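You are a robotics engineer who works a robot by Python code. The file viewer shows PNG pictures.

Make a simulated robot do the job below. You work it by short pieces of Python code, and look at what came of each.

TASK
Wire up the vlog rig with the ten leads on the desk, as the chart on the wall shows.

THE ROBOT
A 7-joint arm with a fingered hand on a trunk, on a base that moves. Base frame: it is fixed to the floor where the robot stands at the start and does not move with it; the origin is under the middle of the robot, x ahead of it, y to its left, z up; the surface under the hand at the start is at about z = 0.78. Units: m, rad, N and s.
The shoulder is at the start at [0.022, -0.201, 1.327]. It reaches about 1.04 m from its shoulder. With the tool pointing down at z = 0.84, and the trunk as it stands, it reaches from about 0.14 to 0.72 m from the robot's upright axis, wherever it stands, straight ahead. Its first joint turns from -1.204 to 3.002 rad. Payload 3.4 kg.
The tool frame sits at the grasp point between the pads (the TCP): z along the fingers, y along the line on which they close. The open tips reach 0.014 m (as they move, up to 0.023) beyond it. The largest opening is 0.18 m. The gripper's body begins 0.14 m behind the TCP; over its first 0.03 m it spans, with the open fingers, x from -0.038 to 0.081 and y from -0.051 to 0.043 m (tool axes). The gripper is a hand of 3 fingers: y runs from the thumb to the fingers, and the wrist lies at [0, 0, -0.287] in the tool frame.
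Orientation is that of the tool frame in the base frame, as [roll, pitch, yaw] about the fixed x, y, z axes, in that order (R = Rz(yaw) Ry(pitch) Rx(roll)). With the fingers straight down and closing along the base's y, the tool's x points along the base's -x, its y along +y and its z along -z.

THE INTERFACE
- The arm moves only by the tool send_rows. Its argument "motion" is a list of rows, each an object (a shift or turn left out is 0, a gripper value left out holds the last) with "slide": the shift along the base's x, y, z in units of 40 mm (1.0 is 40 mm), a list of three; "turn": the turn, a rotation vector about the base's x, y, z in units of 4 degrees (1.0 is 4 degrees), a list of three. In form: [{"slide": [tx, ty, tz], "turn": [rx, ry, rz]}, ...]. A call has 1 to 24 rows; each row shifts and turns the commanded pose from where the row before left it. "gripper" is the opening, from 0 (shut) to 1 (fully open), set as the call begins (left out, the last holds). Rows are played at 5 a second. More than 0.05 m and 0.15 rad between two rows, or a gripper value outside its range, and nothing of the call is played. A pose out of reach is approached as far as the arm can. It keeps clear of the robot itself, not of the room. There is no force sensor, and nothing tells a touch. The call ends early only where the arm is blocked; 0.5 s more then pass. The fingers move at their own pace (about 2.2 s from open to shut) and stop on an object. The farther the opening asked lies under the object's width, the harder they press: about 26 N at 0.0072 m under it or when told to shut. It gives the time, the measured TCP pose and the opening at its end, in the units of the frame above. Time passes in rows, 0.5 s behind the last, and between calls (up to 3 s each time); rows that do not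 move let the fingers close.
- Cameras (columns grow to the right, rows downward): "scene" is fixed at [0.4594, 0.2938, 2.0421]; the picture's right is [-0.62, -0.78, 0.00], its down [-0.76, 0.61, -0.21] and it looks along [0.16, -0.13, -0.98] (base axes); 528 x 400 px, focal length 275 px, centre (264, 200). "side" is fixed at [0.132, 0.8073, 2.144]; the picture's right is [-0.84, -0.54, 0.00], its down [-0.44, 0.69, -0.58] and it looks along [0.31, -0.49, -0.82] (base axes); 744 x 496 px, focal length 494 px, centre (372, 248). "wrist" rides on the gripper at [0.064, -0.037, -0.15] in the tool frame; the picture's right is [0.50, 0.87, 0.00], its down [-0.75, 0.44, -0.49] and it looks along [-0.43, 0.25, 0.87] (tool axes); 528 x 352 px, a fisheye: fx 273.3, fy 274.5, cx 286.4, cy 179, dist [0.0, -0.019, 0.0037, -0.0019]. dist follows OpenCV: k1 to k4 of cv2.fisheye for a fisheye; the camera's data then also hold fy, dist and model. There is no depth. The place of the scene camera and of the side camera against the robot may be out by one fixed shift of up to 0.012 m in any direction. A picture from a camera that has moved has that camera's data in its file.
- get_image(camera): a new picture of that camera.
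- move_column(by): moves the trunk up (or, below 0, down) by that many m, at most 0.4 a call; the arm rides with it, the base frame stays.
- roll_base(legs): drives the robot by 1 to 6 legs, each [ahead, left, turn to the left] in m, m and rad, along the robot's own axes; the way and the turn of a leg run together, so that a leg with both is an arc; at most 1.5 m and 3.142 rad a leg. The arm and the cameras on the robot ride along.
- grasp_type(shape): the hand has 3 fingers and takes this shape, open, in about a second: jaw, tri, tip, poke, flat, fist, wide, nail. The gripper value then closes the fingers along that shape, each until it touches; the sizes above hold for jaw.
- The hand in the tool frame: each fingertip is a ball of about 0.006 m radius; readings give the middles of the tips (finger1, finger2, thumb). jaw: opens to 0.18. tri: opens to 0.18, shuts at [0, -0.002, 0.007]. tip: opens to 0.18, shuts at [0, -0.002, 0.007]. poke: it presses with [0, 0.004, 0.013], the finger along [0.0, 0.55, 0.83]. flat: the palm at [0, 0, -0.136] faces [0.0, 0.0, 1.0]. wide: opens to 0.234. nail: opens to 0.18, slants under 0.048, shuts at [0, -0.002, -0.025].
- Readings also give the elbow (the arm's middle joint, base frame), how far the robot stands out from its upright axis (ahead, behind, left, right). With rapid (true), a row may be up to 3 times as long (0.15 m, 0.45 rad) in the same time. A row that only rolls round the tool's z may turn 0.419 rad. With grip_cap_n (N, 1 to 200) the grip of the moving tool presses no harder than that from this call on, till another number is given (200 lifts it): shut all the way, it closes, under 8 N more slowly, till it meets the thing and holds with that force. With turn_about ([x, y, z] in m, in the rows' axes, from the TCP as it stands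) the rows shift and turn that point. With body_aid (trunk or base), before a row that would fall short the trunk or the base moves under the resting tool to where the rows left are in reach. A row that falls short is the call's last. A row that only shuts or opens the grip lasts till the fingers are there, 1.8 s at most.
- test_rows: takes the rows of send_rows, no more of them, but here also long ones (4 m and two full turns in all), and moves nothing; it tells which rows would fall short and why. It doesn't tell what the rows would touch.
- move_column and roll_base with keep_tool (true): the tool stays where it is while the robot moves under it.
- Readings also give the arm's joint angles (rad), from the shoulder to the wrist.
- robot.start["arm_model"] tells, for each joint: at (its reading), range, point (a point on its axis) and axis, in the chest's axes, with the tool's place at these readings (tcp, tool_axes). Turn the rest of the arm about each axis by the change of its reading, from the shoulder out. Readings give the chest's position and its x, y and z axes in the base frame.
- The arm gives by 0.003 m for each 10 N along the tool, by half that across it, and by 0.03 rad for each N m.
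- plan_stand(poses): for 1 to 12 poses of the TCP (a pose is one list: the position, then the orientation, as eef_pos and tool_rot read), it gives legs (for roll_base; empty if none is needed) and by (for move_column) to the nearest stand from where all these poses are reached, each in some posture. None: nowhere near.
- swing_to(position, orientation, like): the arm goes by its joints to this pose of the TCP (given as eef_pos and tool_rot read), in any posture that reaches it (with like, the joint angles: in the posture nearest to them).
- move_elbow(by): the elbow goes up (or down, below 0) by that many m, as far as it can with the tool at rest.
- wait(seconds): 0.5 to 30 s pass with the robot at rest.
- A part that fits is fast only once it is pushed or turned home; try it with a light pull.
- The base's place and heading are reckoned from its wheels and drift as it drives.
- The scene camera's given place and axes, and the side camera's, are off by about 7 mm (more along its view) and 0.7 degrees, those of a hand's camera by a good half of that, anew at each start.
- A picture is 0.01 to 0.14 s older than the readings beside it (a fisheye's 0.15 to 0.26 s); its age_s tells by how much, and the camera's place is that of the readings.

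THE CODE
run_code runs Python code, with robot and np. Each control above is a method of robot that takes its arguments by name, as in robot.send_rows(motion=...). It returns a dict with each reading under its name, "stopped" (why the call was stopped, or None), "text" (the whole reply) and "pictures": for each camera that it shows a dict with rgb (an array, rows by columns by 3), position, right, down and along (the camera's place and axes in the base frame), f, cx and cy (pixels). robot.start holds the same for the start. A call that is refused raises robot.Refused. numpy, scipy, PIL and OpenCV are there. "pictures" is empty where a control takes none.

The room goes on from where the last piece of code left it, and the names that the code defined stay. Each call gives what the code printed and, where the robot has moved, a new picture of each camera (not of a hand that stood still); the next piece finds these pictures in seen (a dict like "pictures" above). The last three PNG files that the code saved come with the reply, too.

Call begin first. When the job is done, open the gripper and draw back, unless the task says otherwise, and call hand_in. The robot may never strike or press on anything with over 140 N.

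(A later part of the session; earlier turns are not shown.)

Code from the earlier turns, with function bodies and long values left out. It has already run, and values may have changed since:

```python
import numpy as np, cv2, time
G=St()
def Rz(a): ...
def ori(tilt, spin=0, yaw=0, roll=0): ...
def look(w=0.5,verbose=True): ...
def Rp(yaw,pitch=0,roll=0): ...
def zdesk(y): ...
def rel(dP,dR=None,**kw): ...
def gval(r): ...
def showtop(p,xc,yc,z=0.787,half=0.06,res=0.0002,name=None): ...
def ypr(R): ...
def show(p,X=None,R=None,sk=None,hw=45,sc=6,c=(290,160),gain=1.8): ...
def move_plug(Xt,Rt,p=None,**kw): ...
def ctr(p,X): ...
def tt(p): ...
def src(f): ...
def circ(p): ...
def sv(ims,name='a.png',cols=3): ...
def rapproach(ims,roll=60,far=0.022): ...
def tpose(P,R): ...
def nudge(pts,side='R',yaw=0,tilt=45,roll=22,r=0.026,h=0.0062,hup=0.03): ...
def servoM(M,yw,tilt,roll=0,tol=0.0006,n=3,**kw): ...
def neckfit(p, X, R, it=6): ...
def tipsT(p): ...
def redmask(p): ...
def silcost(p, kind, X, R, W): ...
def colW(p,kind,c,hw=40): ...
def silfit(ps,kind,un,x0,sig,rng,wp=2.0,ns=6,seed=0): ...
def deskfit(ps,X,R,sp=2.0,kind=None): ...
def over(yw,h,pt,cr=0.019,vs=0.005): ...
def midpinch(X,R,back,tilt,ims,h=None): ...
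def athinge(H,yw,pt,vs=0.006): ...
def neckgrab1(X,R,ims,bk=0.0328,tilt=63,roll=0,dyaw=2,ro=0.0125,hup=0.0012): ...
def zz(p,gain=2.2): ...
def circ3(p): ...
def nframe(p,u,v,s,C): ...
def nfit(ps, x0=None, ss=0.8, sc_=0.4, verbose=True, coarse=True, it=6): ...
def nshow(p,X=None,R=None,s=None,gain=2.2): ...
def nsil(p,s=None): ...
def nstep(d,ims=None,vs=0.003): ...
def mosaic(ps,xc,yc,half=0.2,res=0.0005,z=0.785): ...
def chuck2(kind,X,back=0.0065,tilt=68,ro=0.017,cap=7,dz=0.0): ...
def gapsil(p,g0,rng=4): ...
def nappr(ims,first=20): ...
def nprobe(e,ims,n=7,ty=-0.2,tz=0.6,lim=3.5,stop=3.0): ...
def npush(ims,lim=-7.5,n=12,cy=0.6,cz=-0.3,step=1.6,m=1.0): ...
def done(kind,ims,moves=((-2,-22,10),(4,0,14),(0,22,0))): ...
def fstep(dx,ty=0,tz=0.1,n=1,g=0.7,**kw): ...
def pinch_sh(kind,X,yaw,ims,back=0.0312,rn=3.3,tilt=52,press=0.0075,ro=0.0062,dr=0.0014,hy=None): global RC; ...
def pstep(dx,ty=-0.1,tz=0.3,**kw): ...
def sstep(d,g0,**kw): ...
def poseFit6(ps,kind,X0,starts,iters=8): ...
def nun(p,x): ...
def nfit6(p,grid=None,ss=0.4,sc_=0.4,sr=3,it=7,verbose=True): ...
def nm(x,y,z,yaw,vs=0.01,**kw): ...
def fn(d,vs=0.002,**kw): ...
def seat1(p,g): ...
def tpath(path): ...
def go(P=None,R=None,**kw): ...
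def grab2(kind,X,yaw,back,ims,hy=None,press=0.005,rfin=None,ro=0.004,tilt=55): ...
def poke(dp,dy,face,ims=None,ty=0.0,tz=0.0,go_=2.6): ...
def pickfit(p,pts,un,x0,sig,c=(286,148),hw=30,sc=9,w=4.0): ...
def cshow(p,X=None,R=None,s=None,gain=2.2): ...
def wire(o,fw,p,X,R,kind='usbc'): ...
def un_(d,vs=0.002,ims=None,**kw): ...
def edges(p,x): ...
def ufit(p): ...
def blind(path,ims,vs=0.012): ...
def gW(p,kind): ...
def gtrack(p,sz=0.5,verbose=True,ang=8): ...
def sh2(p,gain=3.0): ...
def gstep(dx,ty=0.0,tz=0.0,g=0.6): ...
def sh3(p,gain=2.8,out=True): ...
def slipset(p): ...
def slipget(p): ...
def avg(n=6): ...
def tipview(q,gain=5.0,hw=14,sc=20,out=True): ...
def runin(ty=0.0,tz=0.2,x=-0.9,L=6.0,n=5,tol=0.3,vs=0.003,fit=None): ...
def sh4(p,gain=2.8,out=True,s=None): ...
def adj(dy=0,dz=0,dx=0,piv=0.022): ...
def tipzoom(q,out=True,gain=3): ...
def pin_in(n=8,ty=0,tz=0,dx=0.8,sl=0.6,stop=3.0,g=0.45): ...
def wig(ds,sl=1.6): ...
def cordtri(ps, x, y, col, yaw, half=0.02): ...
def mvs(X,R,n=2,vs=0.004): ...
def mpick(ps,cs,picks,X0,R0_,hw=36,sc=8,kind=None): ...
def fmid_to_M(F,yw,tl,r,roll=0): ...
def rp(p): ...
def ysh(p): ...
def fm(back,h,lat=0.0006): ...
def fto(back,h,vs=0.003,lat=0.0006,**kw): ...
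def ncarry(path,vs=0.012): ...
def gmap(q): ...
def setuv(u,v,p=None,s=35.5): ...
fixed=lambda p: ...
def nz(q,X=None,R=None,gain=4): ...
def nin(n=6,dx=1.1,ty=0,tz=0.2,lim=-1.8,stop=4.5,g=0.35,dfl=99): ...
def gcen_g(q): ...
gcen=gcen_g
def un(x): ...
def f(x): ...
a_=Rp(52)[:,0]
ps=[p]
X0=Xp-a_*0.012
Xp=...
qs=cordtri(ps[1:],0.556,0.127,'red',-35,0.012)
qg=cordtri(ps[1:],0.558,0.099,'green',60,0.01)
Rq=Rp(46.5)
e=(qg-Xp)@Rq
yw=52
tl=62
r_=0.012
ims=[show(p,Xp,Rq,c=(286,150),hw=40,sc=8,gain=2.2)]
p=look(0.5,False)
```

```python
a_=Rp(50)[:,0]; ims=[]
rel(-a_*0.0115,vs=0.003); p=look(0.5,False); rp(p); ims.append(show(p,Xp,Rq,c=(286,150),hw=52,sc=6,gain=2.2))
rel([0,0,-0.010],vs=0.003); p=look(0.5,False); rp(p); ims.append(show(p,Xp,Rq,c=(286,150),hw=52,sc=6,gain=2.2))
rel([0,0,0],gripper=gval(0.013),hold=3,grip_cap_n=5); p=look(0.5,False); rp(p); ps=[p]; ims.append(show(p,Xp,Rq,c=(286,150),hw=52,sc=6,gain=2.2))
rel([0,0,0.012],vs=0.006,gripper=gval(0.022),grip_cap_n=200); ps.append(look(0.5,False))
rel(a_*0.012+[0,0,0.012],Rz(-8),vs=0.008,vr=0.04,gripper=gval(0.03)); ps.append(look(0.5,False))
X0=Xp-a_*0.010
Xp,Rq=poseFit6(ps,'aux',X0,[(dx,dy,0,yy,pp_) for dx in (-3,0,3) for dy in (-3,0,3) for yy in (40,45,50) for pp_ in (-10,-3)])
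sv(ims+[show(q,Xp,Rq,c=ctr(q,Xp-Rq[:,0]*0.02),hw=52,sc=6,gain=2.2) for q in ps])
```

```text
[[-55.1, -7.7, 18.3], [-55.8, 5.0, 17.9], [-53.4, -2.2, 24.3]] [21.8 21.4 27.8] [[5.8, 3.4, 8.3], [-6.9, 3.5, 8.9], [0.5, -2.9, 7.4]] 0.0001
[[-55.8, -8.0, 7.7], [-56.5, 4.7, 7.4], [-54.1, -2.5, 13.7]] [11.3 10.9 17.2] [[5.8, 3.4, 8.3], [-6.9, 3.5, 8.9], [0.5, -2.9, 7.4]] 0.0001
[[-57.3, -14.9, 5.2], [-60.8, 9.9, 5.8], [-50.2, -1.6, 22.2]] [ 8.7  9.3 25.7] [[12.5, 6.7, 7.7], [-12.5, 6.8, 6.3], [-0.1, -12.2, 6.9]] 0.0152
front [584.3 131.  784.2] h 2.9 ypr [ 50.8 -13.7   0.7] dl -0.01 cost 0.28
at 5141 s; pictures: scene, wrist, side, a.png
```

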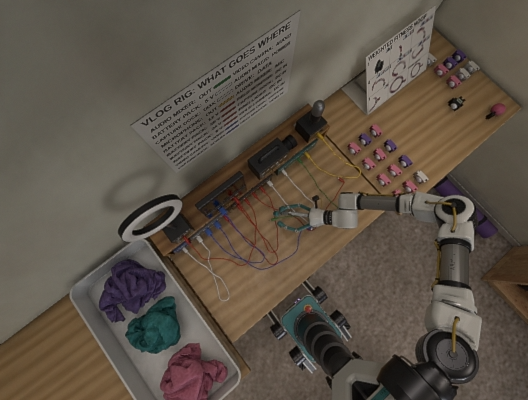

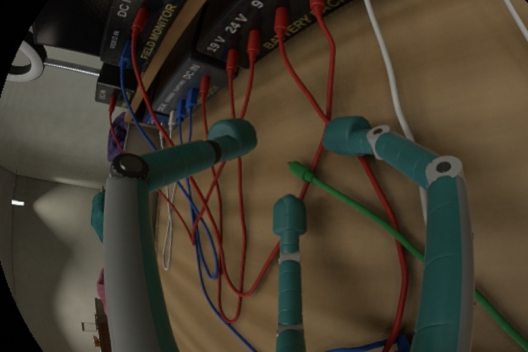

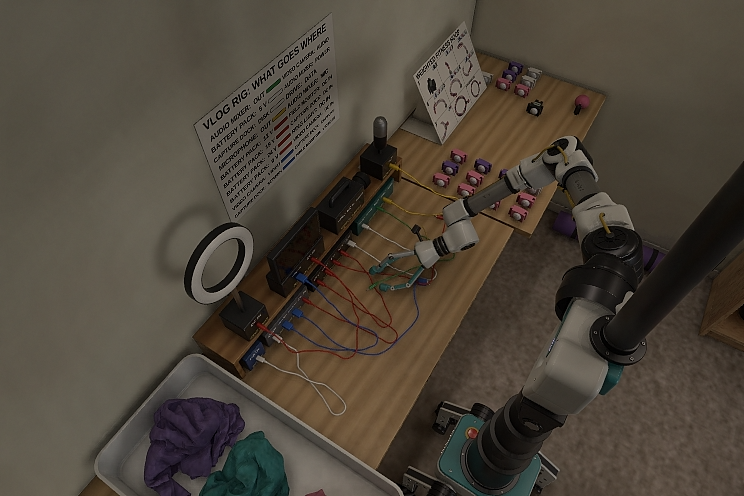

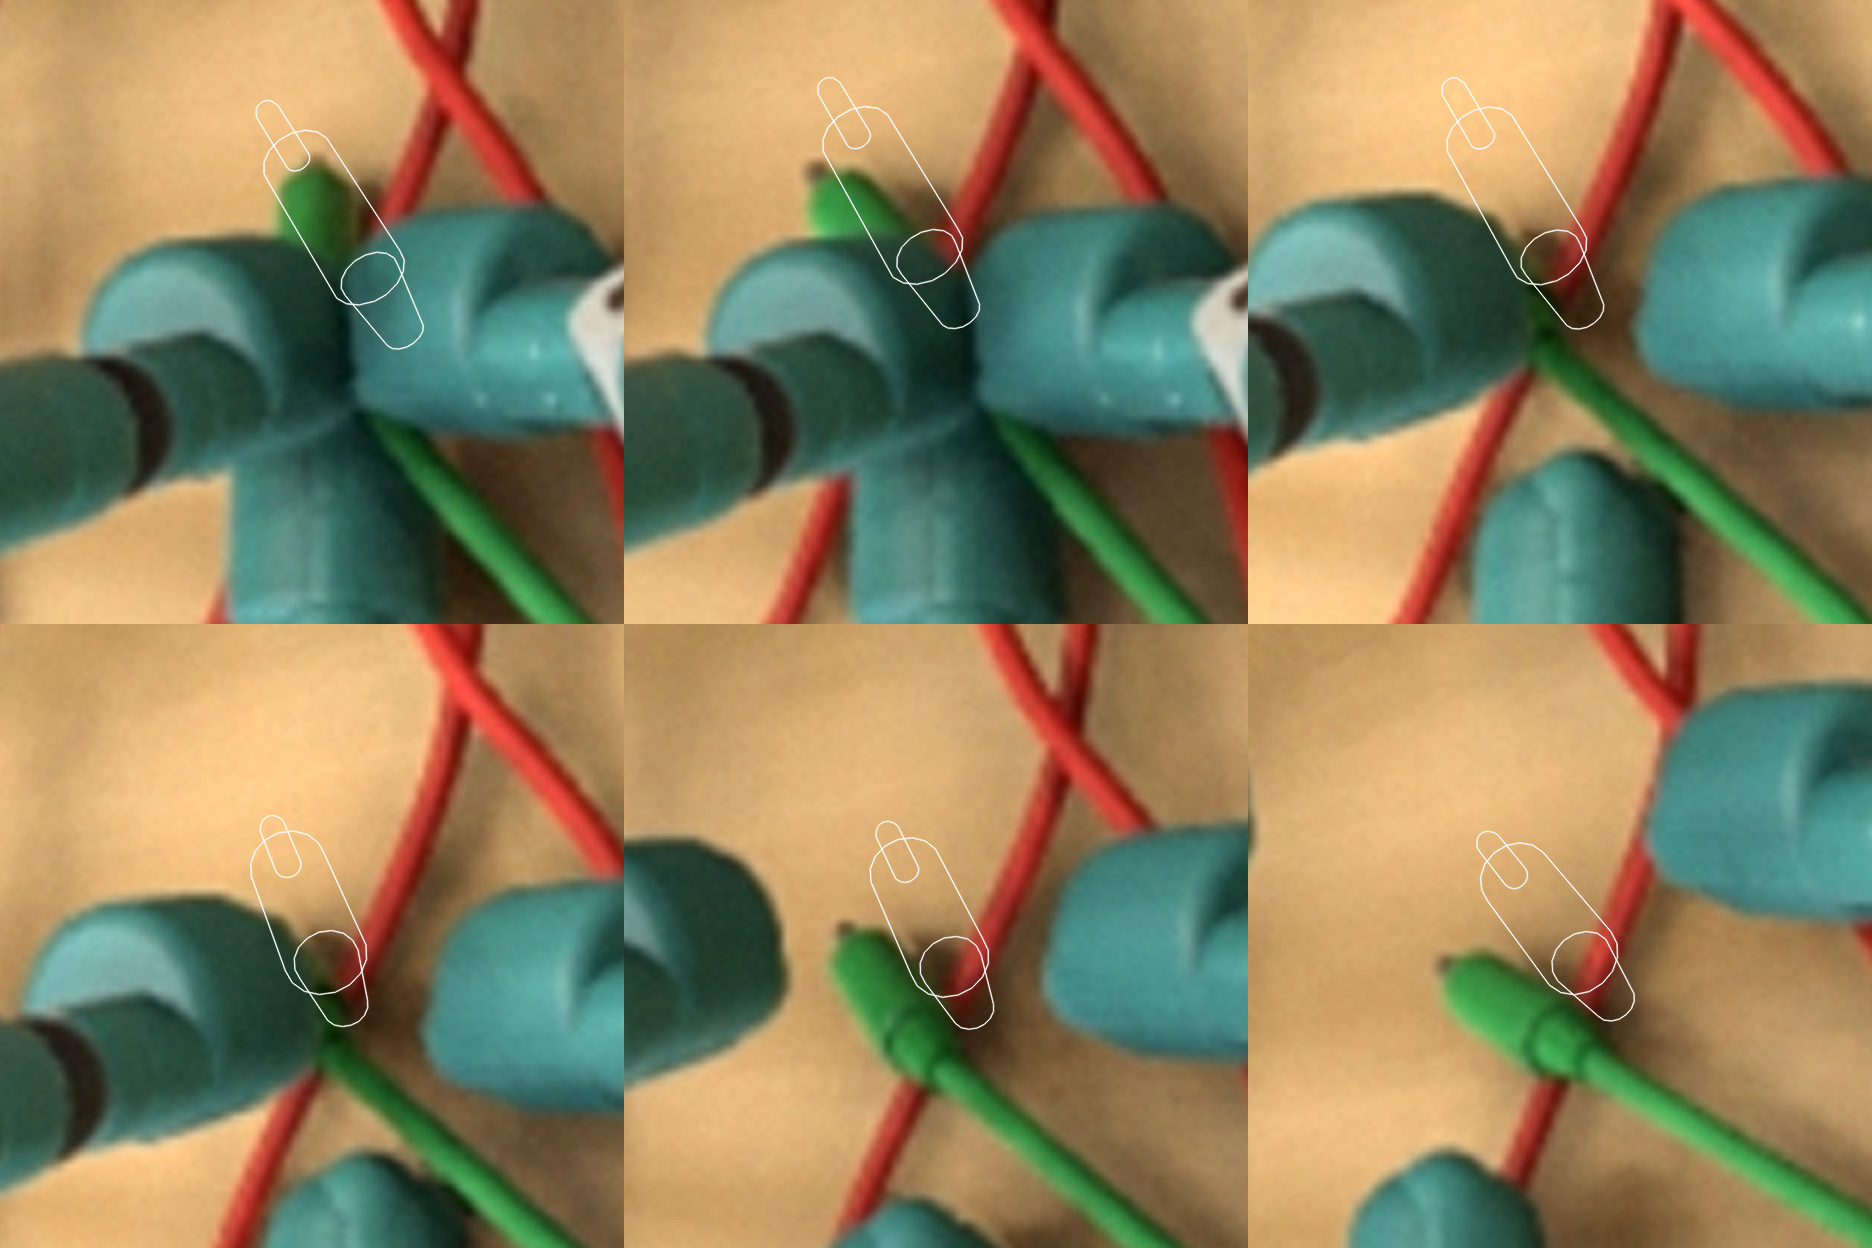

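```python
rel(-a_*0.004+Rp(50)[:,1]*0.012+[0,0,-0.004],Rz(12),vs=0.008,vr=0.04); ps=ps[1:]+[look(0.5,False)]; print(G.r['joint angles'])
X0=np.array([0.570,0.134,0.785])
Xp,Rq=poseFit6(ps,'aux',X0,[(dx,dy,0,yy,pp_) for dx in (-4,-2,0,2,4) for dy in (-4,-2,0,2,4) for yy in (52,58,64) for pp_ in (-10,)])
qs=cordtri(ps[:2],0.542,0.131,'red',-35,0.012); print(np.round((qs-Xp)@Rp(ypr(Rq)[0])*1e3,1))
sv([show(q,Xp,Rq,c=ctr(q,Xp-Rq[:,0]*0.02),hw=40,sc=8,gain=2.2) for q in ps])
```

```text
[1.354, 1.011, -2.21, 1.501, -2.557, -0.456, 0.637]
front [569.6 137.1 784.5] h 3.1 ypr [ 64.  -14.1   1.5] dl 0.08 cost 0.19
Traceback (most recent call last):
  File "code662", line 4, in <module>
    qs=cordtri(ps[:2],0.542,0.131,'red',-35,0.012); print(np.round((qs-Xp)@Rp(ypr(Rq)[0])*1e3,1))
  File "code595", line 12, in cordtri
    d,z,o=min(res); q=np.array([x,y,z])+a[:,1]*o; print('cord',np.round(q*1e3,1),'h %.1f'%((z-zdesk(y))*1e3),'mis %.2f'%(d*1e3)); return q
          ~~~^^^^^
ValueError: min() iterable argument is empty
at 5144 s; pictures: scene, wrist, side
```

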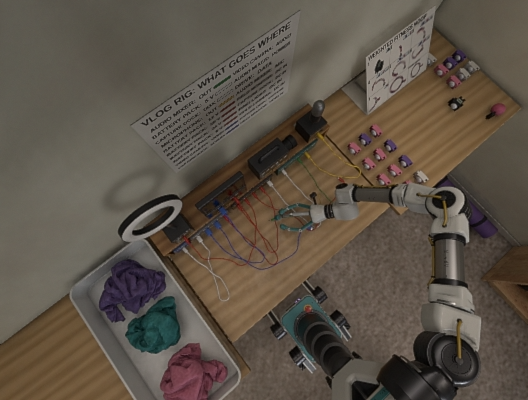

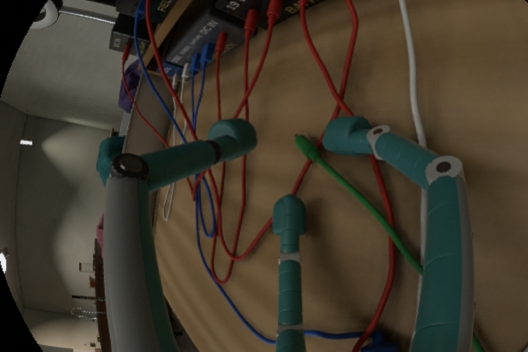

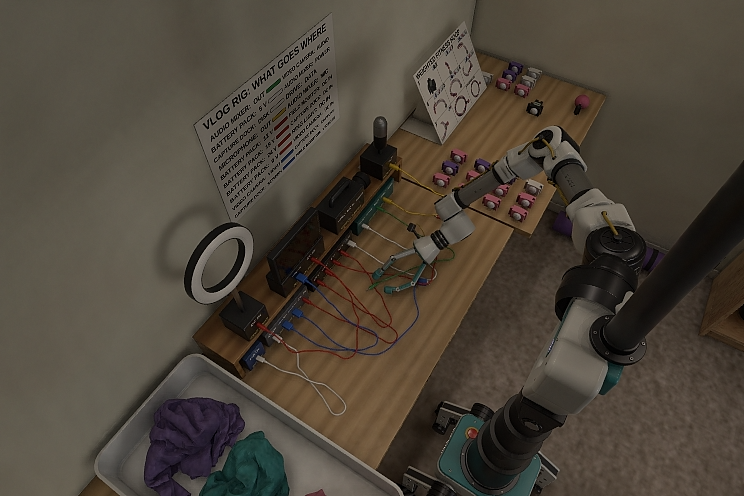

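```python
ims=[show(q,Xp,Rq,c=ctr(q,Xp-Rq[:,0]*0.02),hw=40,sc=8,gain=2.2) for q in ps]
ims.append(cv2.resize(showtop(ps[-1],0.56,0.115,z=0.7832,half=0.04,res=0.000125),(640,640)))
ims.append(cv2.resize(showtop(ps[1],0.56,0.115,z=0.7832,half=0.04,res=0.000125),(640,640)))
sv(ims)
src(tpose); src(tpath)
```

```text
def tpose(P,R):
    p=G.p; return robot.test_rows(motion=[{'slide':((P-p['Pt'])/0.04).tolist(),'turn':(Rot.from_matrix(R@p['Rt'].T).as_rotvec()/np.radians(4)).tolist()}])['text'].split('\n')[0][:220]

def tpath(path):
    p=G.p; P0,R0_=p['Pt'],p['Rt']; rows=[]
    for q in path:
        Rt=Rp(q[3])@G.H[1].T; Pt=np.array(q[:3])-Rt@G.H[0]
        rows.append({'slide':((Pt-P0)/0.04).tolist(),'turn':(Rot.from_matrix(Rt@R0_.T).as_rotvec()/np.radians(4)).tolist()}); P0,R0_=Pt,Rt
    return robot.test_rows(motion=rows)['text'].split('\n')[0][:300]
at 5144 s; pictures: a.png
```

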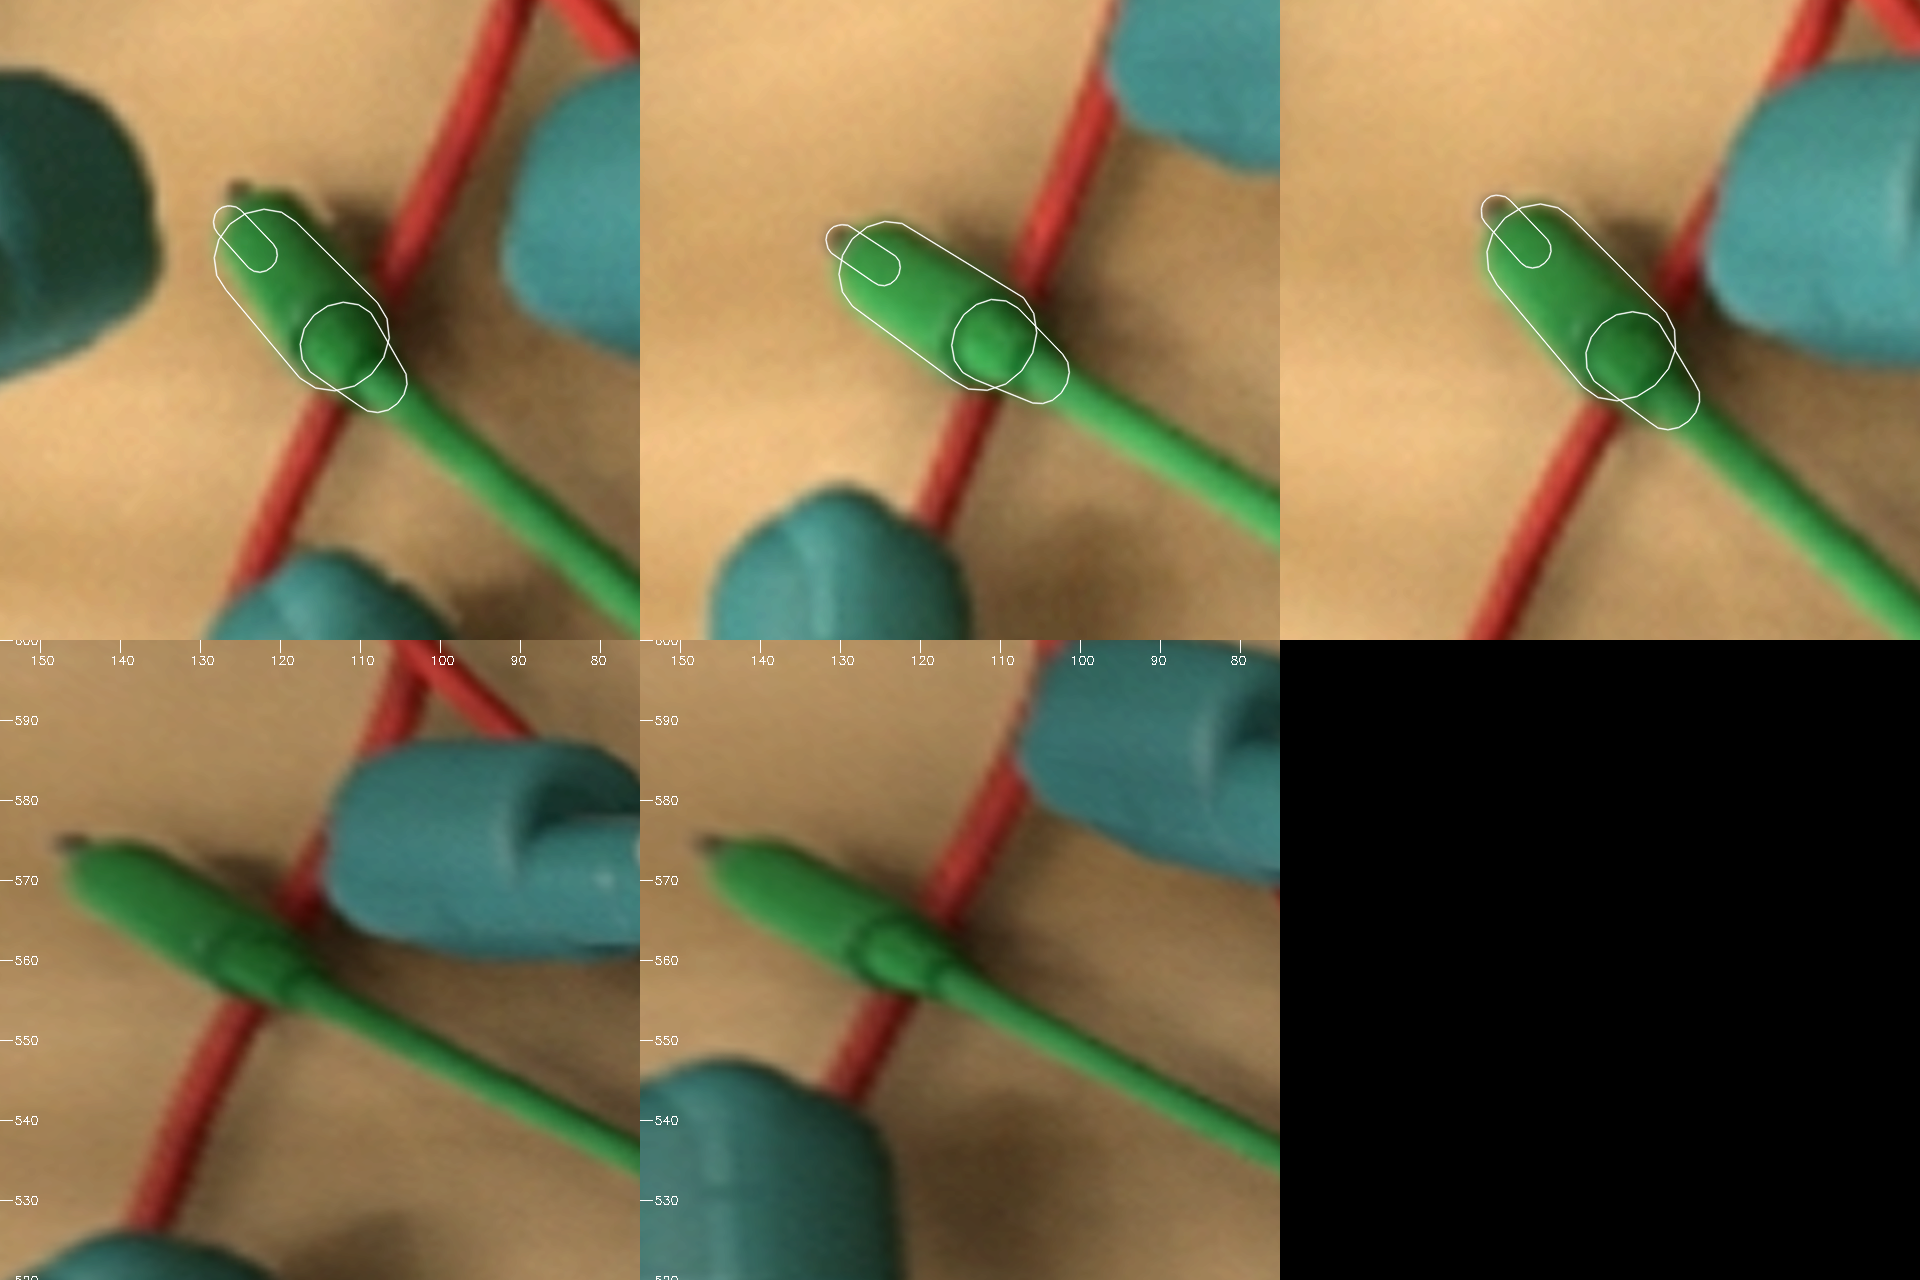

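```python
zd=zdesk(0.12); tl=64; yw=65; r_=0.0120
Rc=ori(tl,90,yw); print(tpose(fmid_to_M(fm(0.034,0.0064),yw,tl,r_)-Rc@[0,0,0.007],Rc))
p=servoM(fmid_to_M(fm(0.040,0.032,-0.004),yw,tl,r_),yw,tl,gripper=gval(0.024),vs=0.008,vr=0.04,tol=0.002); print(G.r['joint angles'],p['nlm']); ps=ps[1:]+[p]
rel([0,0,-0.010],vs=0.006); ps.append(look(0.5,False)); print(G.p['nlm'])
Xp,Rq=poseFit6(ps,'aux',Xp,[(dx,dy,dz,yy,pp_) for dx in (-1,0,1) for dy in (-1,0,1) for dz in (0,1) for yy in (61,64) for pp_ in (-14,-11)])
sv([show(q,Xp,Rq,c=ctr(q,Xp-Rq[:,0]*0.02),hw=30,sc=8,gain=2.2) for q in ps],cols=4)
```

```text
every row is in reach
[1.384, 0.911, -2.274, 1.316, -2.688, -0.698, 0.752] 6
6
front [569.2 135.8 785.9] h 4.5 ypr [ 64.3 -14.4  -1.8] dl 0.06 cost 0.14
at 5147 s; pictures: scene, wrist, side, a.png
```

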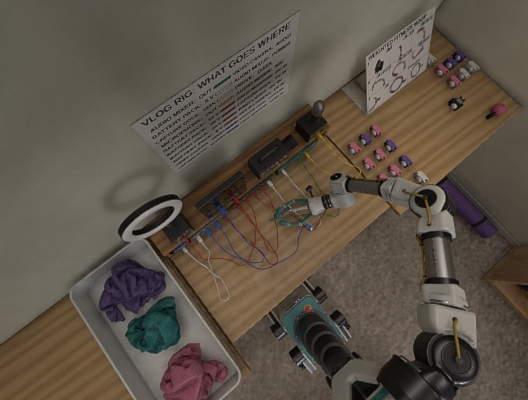

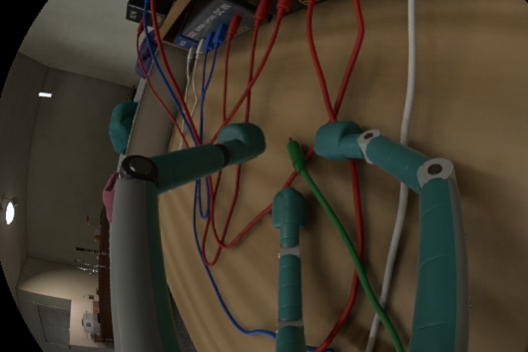

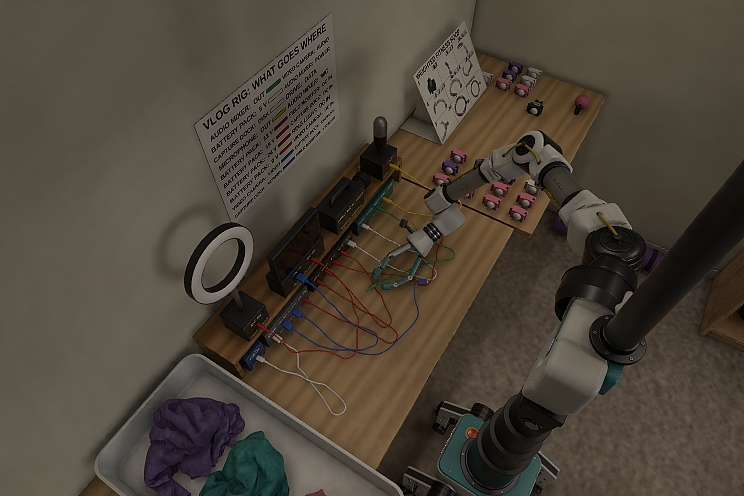

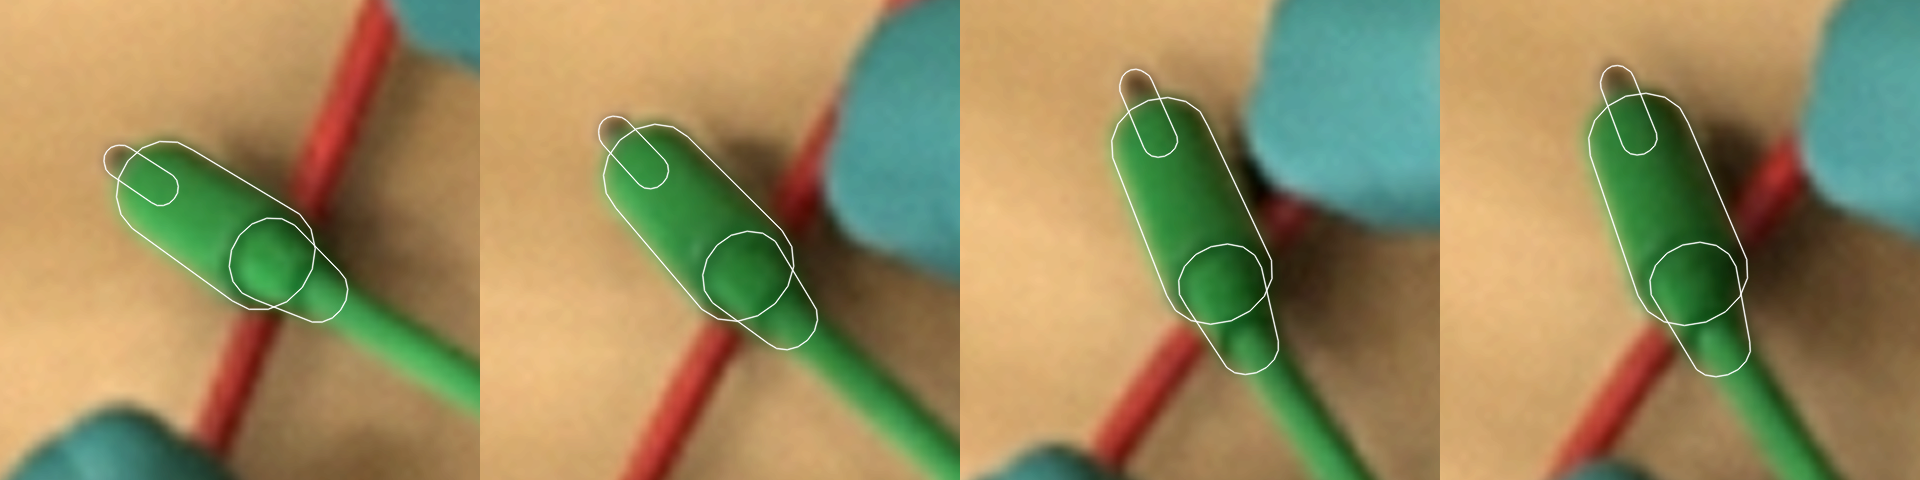

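```python
yw=67
p=servoM(fmid_to_M(fm(0.0345,0.019),yw,tl,r_),yw,tl,gripper=gval(r_),vs=0.005,vr=0.04); print(G.r['joint angles'],p['nlm']); rp(p)
ims=[show(p,Xp,Rq,c=(286,150),hw=30,sc=8,gain=2.2)]
for h in (0.0135,0.009,0.008):
    p=fto(0.034,h); ims.append(show(p,Xp,Rq,c=(286,150),hw=30,sc=8,gain=2.2))
sv(ims,cols=4)
```

```text
[1.36, 0.88, -2.274, 1.274, -2.695, -0.724, 0.759] 4
[[-36.6, -11.0, 6.1], [-36.3, 12.4, 6.3], [-32.8, 0.5, 23.6]] [19.8 19.3 35.5] [[11.5, 5.8, 6.1], [-11.9, 6.0, 7.4], [-0.4, -11.9, 6.7]] 0.0125
[[-35.1, -10.9, 1.8], [-34.8, 12.5, 2.0], [-31.4, 0.7, 19.4]] [15.3 14.8 31. ] [[11.5, 5.8, 6.1], [-11.9, 6.0, 7.4], [-0.4, -11.9, 6.7]] 0.0125
[[-34.3, -11.7, -3.5], [-34.0, 11.7, -3.3], [-30.5, -0.2, 14.0]] [10.   9.4 25.7] [[11.5, 5.8, 6.1], [-11.9, 6.0, 7.4], [-0.4, -11.9, 6.7]] 0.0125
[[-31.4, -10.5, -4.1], [-33.2, 12.3, -4.2], [-29.8, 0.4, 13.1]] [ 8.7  8.3 24.6] [[10.9, 5.0, 8.2], [-11.9, 6.0, 7.4], [-0.4, -11.9, 6.7]] 0.0116
at 5156 s; pictures: scene, wrist, side, a.png
```

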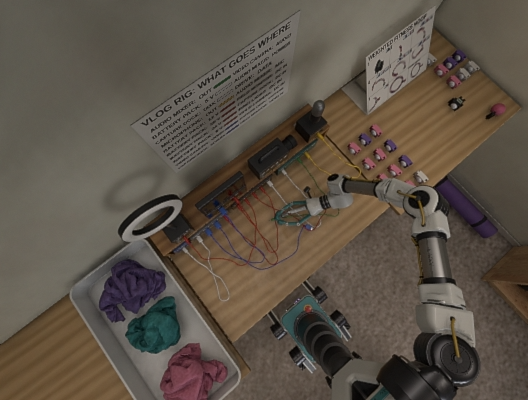

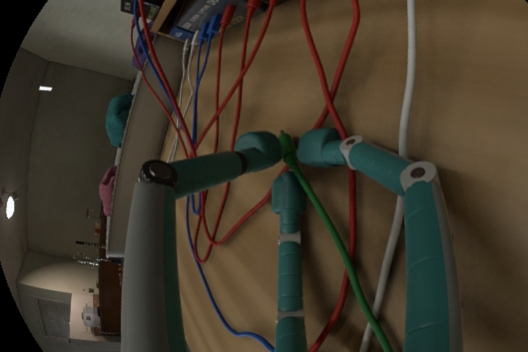

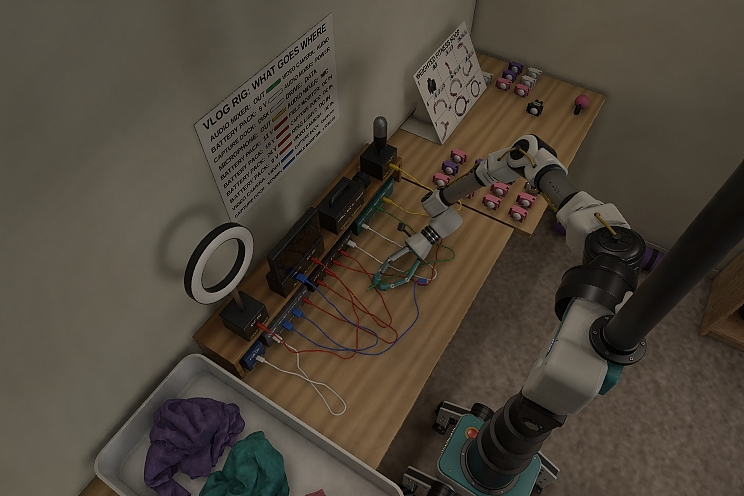

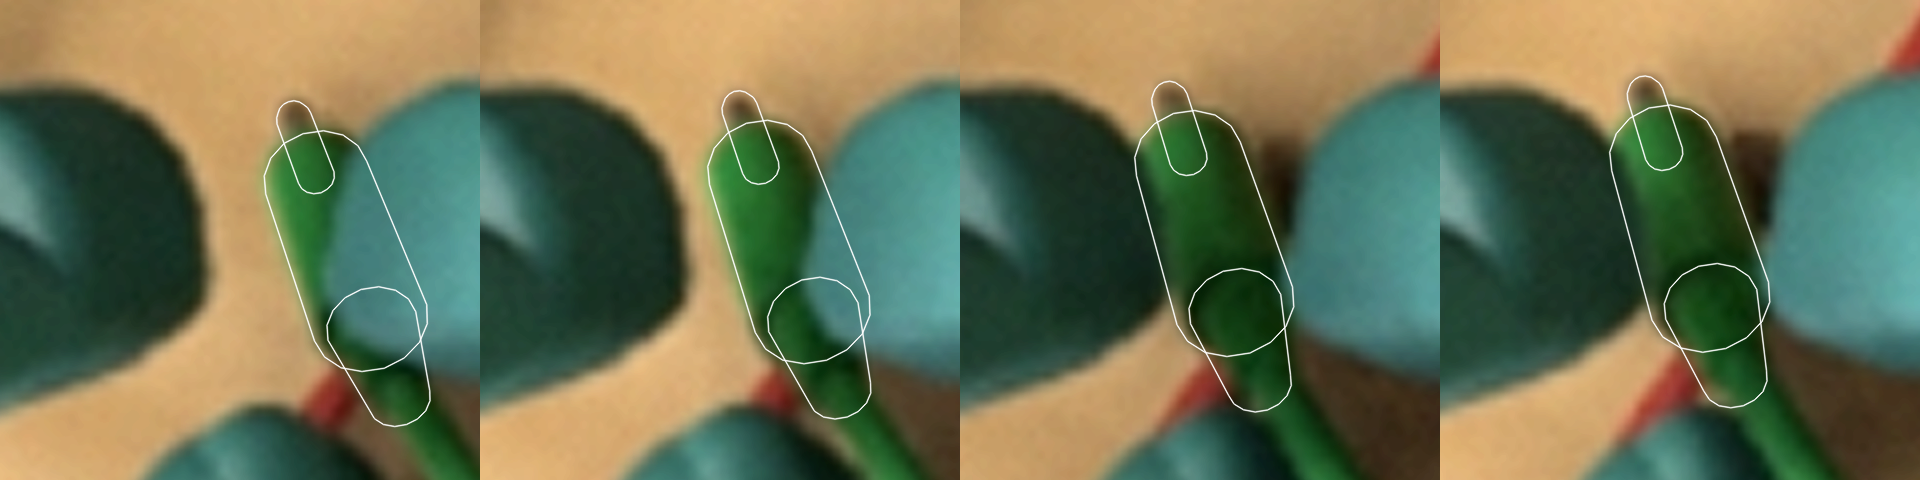

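```python
p=fto(0.0342,0.008); ims=[show(p,Xp,Rq,c=(286,150),hw=30,sc=8,gain=2.2)]
rel([0,0,-0.002],gripper=gval(0.0072),grip_cap_n=4,hold=4); p=look(0.5,False); rp(p); ims.append(show(p,Xp,Rq,c=(286,150),hw=30,sc=8,gain=2.2))
rel([0,0,0],gripper=0,grip_cap_n=5,hold=4); p=look(0.5,False); rp(p); ims.append(show(p,Xp,Rq,c=(286,150),hw=30,sc=8,gain=2.2))
rel([0,0,0.015],vs=0.004); p=look(0.5,False); rp(p); ims.append(show(p,None,None,c=(286,150),hw=30,sc=8,gain=2.2))
sv(ims,cols=4)
```

```text
[[-32.0, -10.5, -5.5], [-33.2, 12.2, -4.2], [-29.7, 0.3, 13.2]] [ 7.5  8.4 24.7] [[10.9, 6.6, 7.8], [-11.9, 6.0, 7.4], [-0.4, -11.9, 6.7]] 0.0117
[[-31.9, -6.3, -4.0], [-32.4, 7.1, -3.2], [-30.1, 0.7, 5.3]] [ 8.8  9.2 17.1] [[6.8, 3.7, 7.7], [-6.6, 3.3, 7.7], [-0.4, -5.6, 7.9]] 0.0
[[-31.8, -6.3, -3.9], [-32.3, 7.1, -3.2], [-30.9, 0.1, 5.6]] [ 8.8  9.3 17.6] [[6.8, 3.7, 7.7], [-6.6, 3.3, 7.7], [0.2, -5.7, 6.9]] 0.0
[[-34.6, -5.4, 8.6], [-35.1, 8.0, 9.4], [-34.0, 0.9, 17.3]] [21.6 22.1 29.7] [[6.8, 3.7, 7.7], [-6.6, 3.3, 7.7], [0.3, -4.8, 6.8]] 0.0
at 5162 s; pictures: scene, wrist, side, a.png
```

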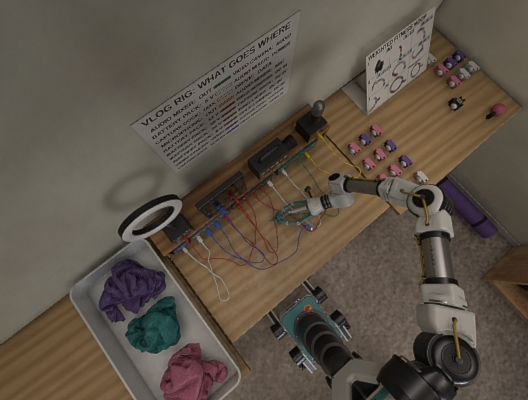

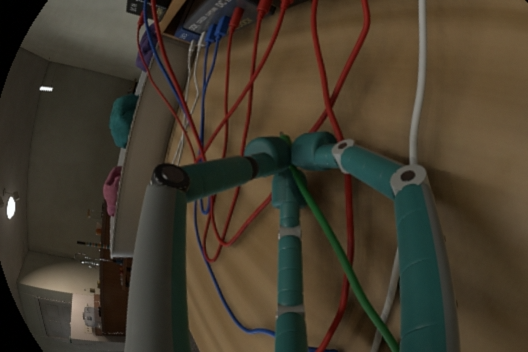

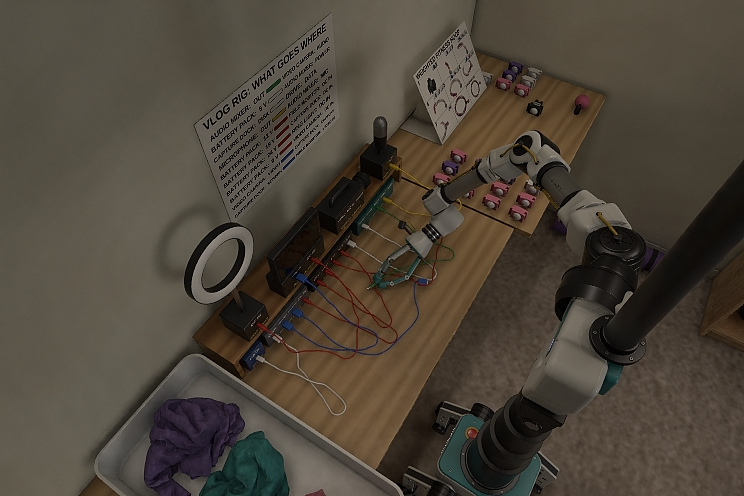

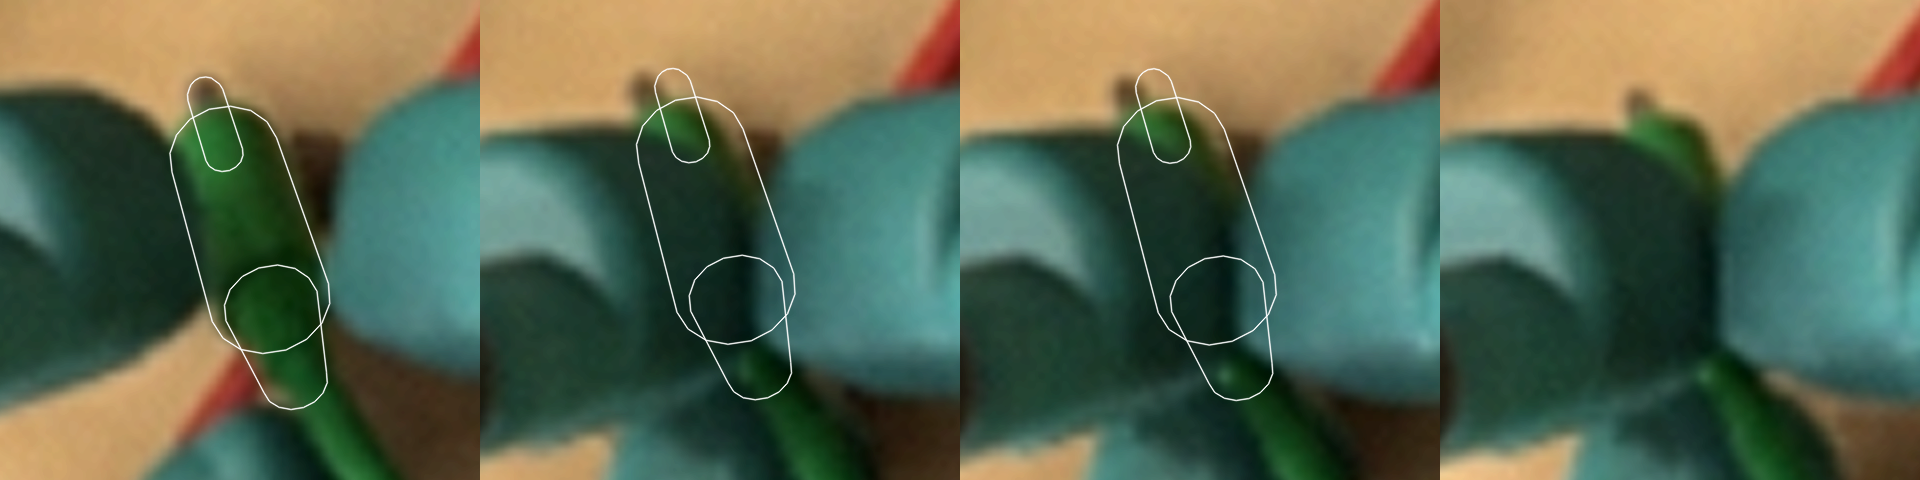

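```python
q=avg(5); G.kind='aux'; G.Cn=None; G.sn=35.5; G.xn=np.array([0,-10,35.5,0,0,0.08])
print(circ3(q))
X,R=nfit(q); print(np.round(X*1e3,1),np.round(ypr(R),1))
sv([show(q,None,None,c=(284,146),hw=22,sc=14,gain=2.6),show(q,X,R,c=(284,146),hw=22,sc=14,gain=2.6)])
```

```text
(array([0.0001, 0.002 , 0.0075]), np.float64(0.006865610755226809))
nfit [-45.57 -46.59  36.06  -0.99  -0.55   0.03] sd [0.63 0.68 0.58 0.22 0.25 0.05] c 0.17
[538.6 125.1 777.1] [134.  -51.1  62.1]
at 5163 s; pictures: scene, wrist, side, a.png
```

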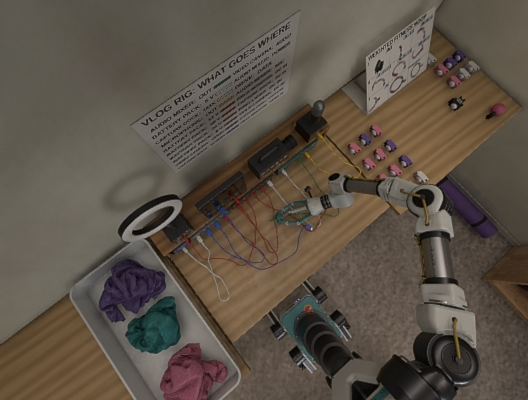

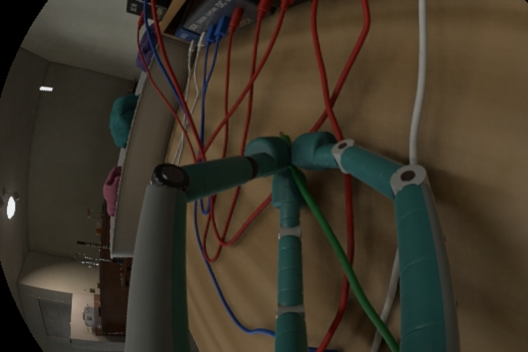

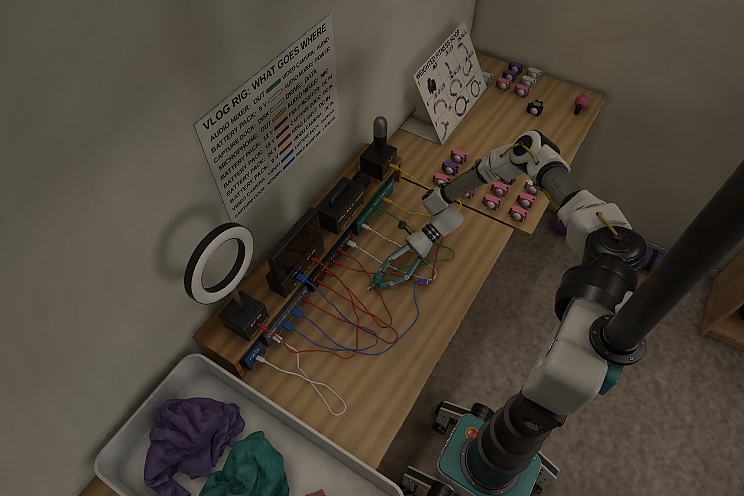

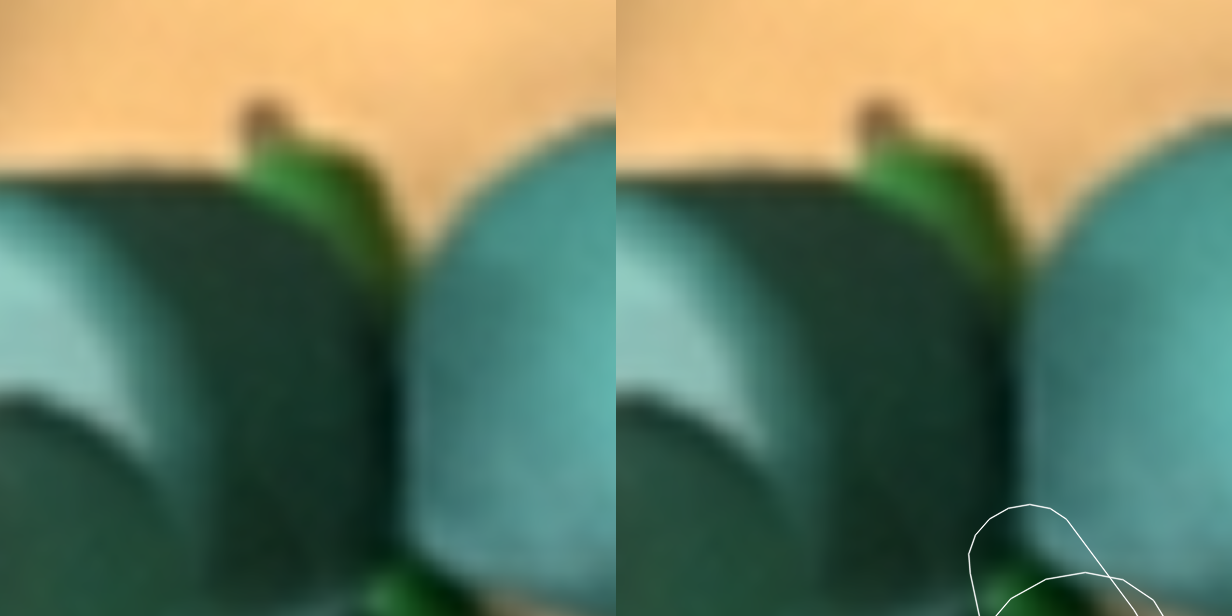

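```python
ims=[]
for s_ in (33.5,35.5):
    G.sn=s_; G.xn=np.array([0,10,s_,0,0,0.08])
    x,(X,R)=pickfit(q,[((11.95,0,0),(266,122))],lambda x:nframe(q,x[0],x[1],s_,G.Cn),[0,10],np.array([20,20]),c=(284,146),hw=22,sc=14)
    G.xn[:2]=x
    X,R=nfit(q,coarse=False); print(np.round(X*1e3,1),np.round(ypr(R),1))
    ims.append(show(q,X,R,c=(284,146),hw=22,sc=14,gain=2.6))
sv(ims)
```

```text
pick [-0.3 11.9] res [[0.0, 0.0]]
nfit [-0.68 11.52 33.26 -0.35 -0.15  0.04] sd [0.48 0.56 0.56 0.28 0.31 0.05] c 0.21
[567.2 138.1 796.4] [ 67.4 -14.8   0.7]
pick [-1.1 11. ] res [[0.0, -0.0]]
nfit [-1.53 10.75 34.93 -0.38 -0.01  0.02] sd [0.47 0.56 0.59 0.29 0.3  0.05] c 0.23
[567.2 139.6 795.4] [ 68.2 -15.5   0.9]
at 5163 s; pictures: a.png
```

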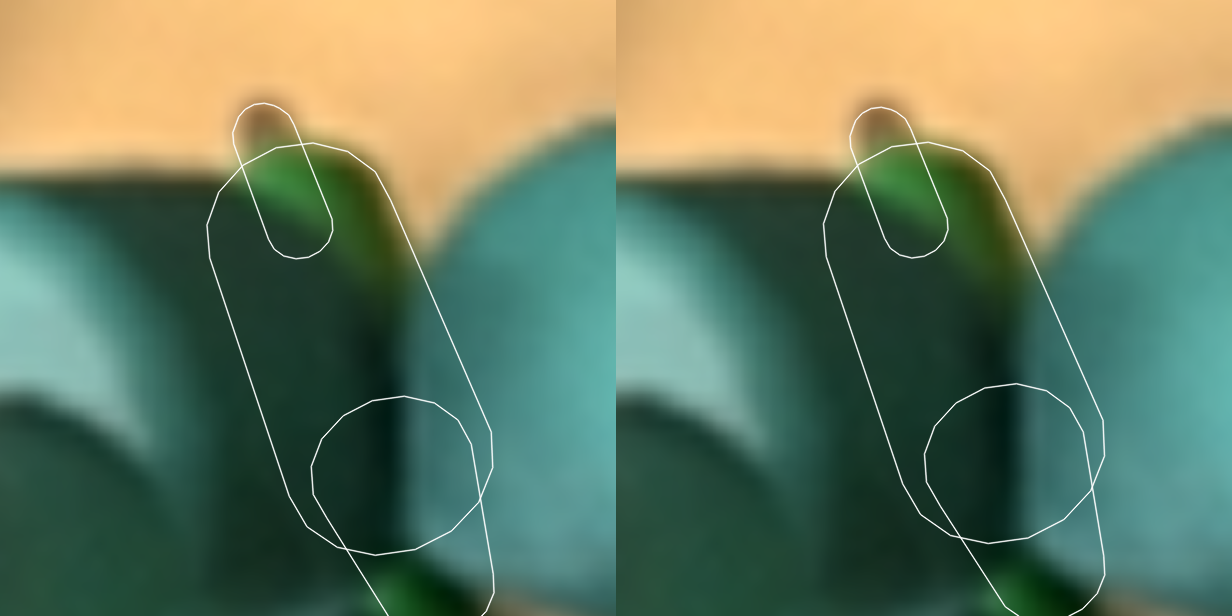

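```python
G.sn=32.5; G.xn=np.array([-0.3,11.9,32.5,0,0,0.08]); X,R=nfit(q,coarse=False)
def ncarry2(path,vs=0.010,vr=0.04,lim=6):
    for q_ in path:
        x0=G.xn.copy(); move_plug(np.array(q_[:3]),Rp(q_[3],q_[4] if len(q_)>4 else 0),vs=vs,vr=vr); p=look(0.5,False); X,R=nfit(p,ss=0.3,verbose=False,coarse=False)
        print(np.round(X*1e3),np.round(ypr(R)[:2],1),np.round(G.xn[:3],1),'c %.2f'%G.cost,gcen(p),tt(p),G.r['width'],G.r['joint angles'][4:],p['nlm']); ims.append(show(p,X,R,c=(284,146),hw=24,sc=10,gain=2.6))
        if G.cost>0.6 or np.abs(G.xn[:2]-x0[:2]).max()>lim or gcen(p)[2]<3: print('CHECK'); return None
    return p
ims=[]
p=ncarry2([(0.565,0.132,0.82,67,-13),(0.562,0.118,0.845,58,-7),(0.565,0.10,0.865,47,-2),(0.57,0.075,0.88,36,0)])
sv(ims,cols=4)
```

```text
nfit [-0.49 11.97 32.44 -0.18 -0.14  0.02] sd [0.53 0.44 0.58 0.27 0.27 0.05] c 0.20
[565. 133. 820.] [ 66.6 -12.6] [-0.1 12.4 32.4] c 0.16 [285.  139.2  87.6] [[6.8, 3.7, 7.7], [-6.6, 3.3, 7.7], [0.3, -4.8, 6.8]] 0.0 [-2.7, -0.724, 0.756] 6
[562. 118. 846.] [58.8 -7. ] [-0.9 12.1 32.5] c 0.33 [285.1 139.5  91. ] [[6.8, 3.7, 7.7], [-6.6, 3.3, 7.7], [0.3, -4.8, 6.8]] 0.0 [-2.552, -0.686, 0.599] 15
[565. 101. 865.] [46.7 -2.5] [-0.7 11.8 32.4] c 0.26 [285.3 139.2  77.3] [[6.8, 3.7, 7.7], [-6.6, 3.3, 7.7], [0.3, -4.8, 6.8]] 0.0 [-2.276, -0.648, 0.323] 21
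[570.  74. 880.] [35.9  0.8] [-0.5 12.5 32.5] c 0.25 [286.3 139.4  83.5] [[6.8, 3.7, 7.7], [-6.6, 3.3, 7.7], [0.3, -4.8, 6.8]] 0.0 [-1.976, -0.667, 0.026] 20
at 5171 s; pictures: scene, wrist, side, a.png
```

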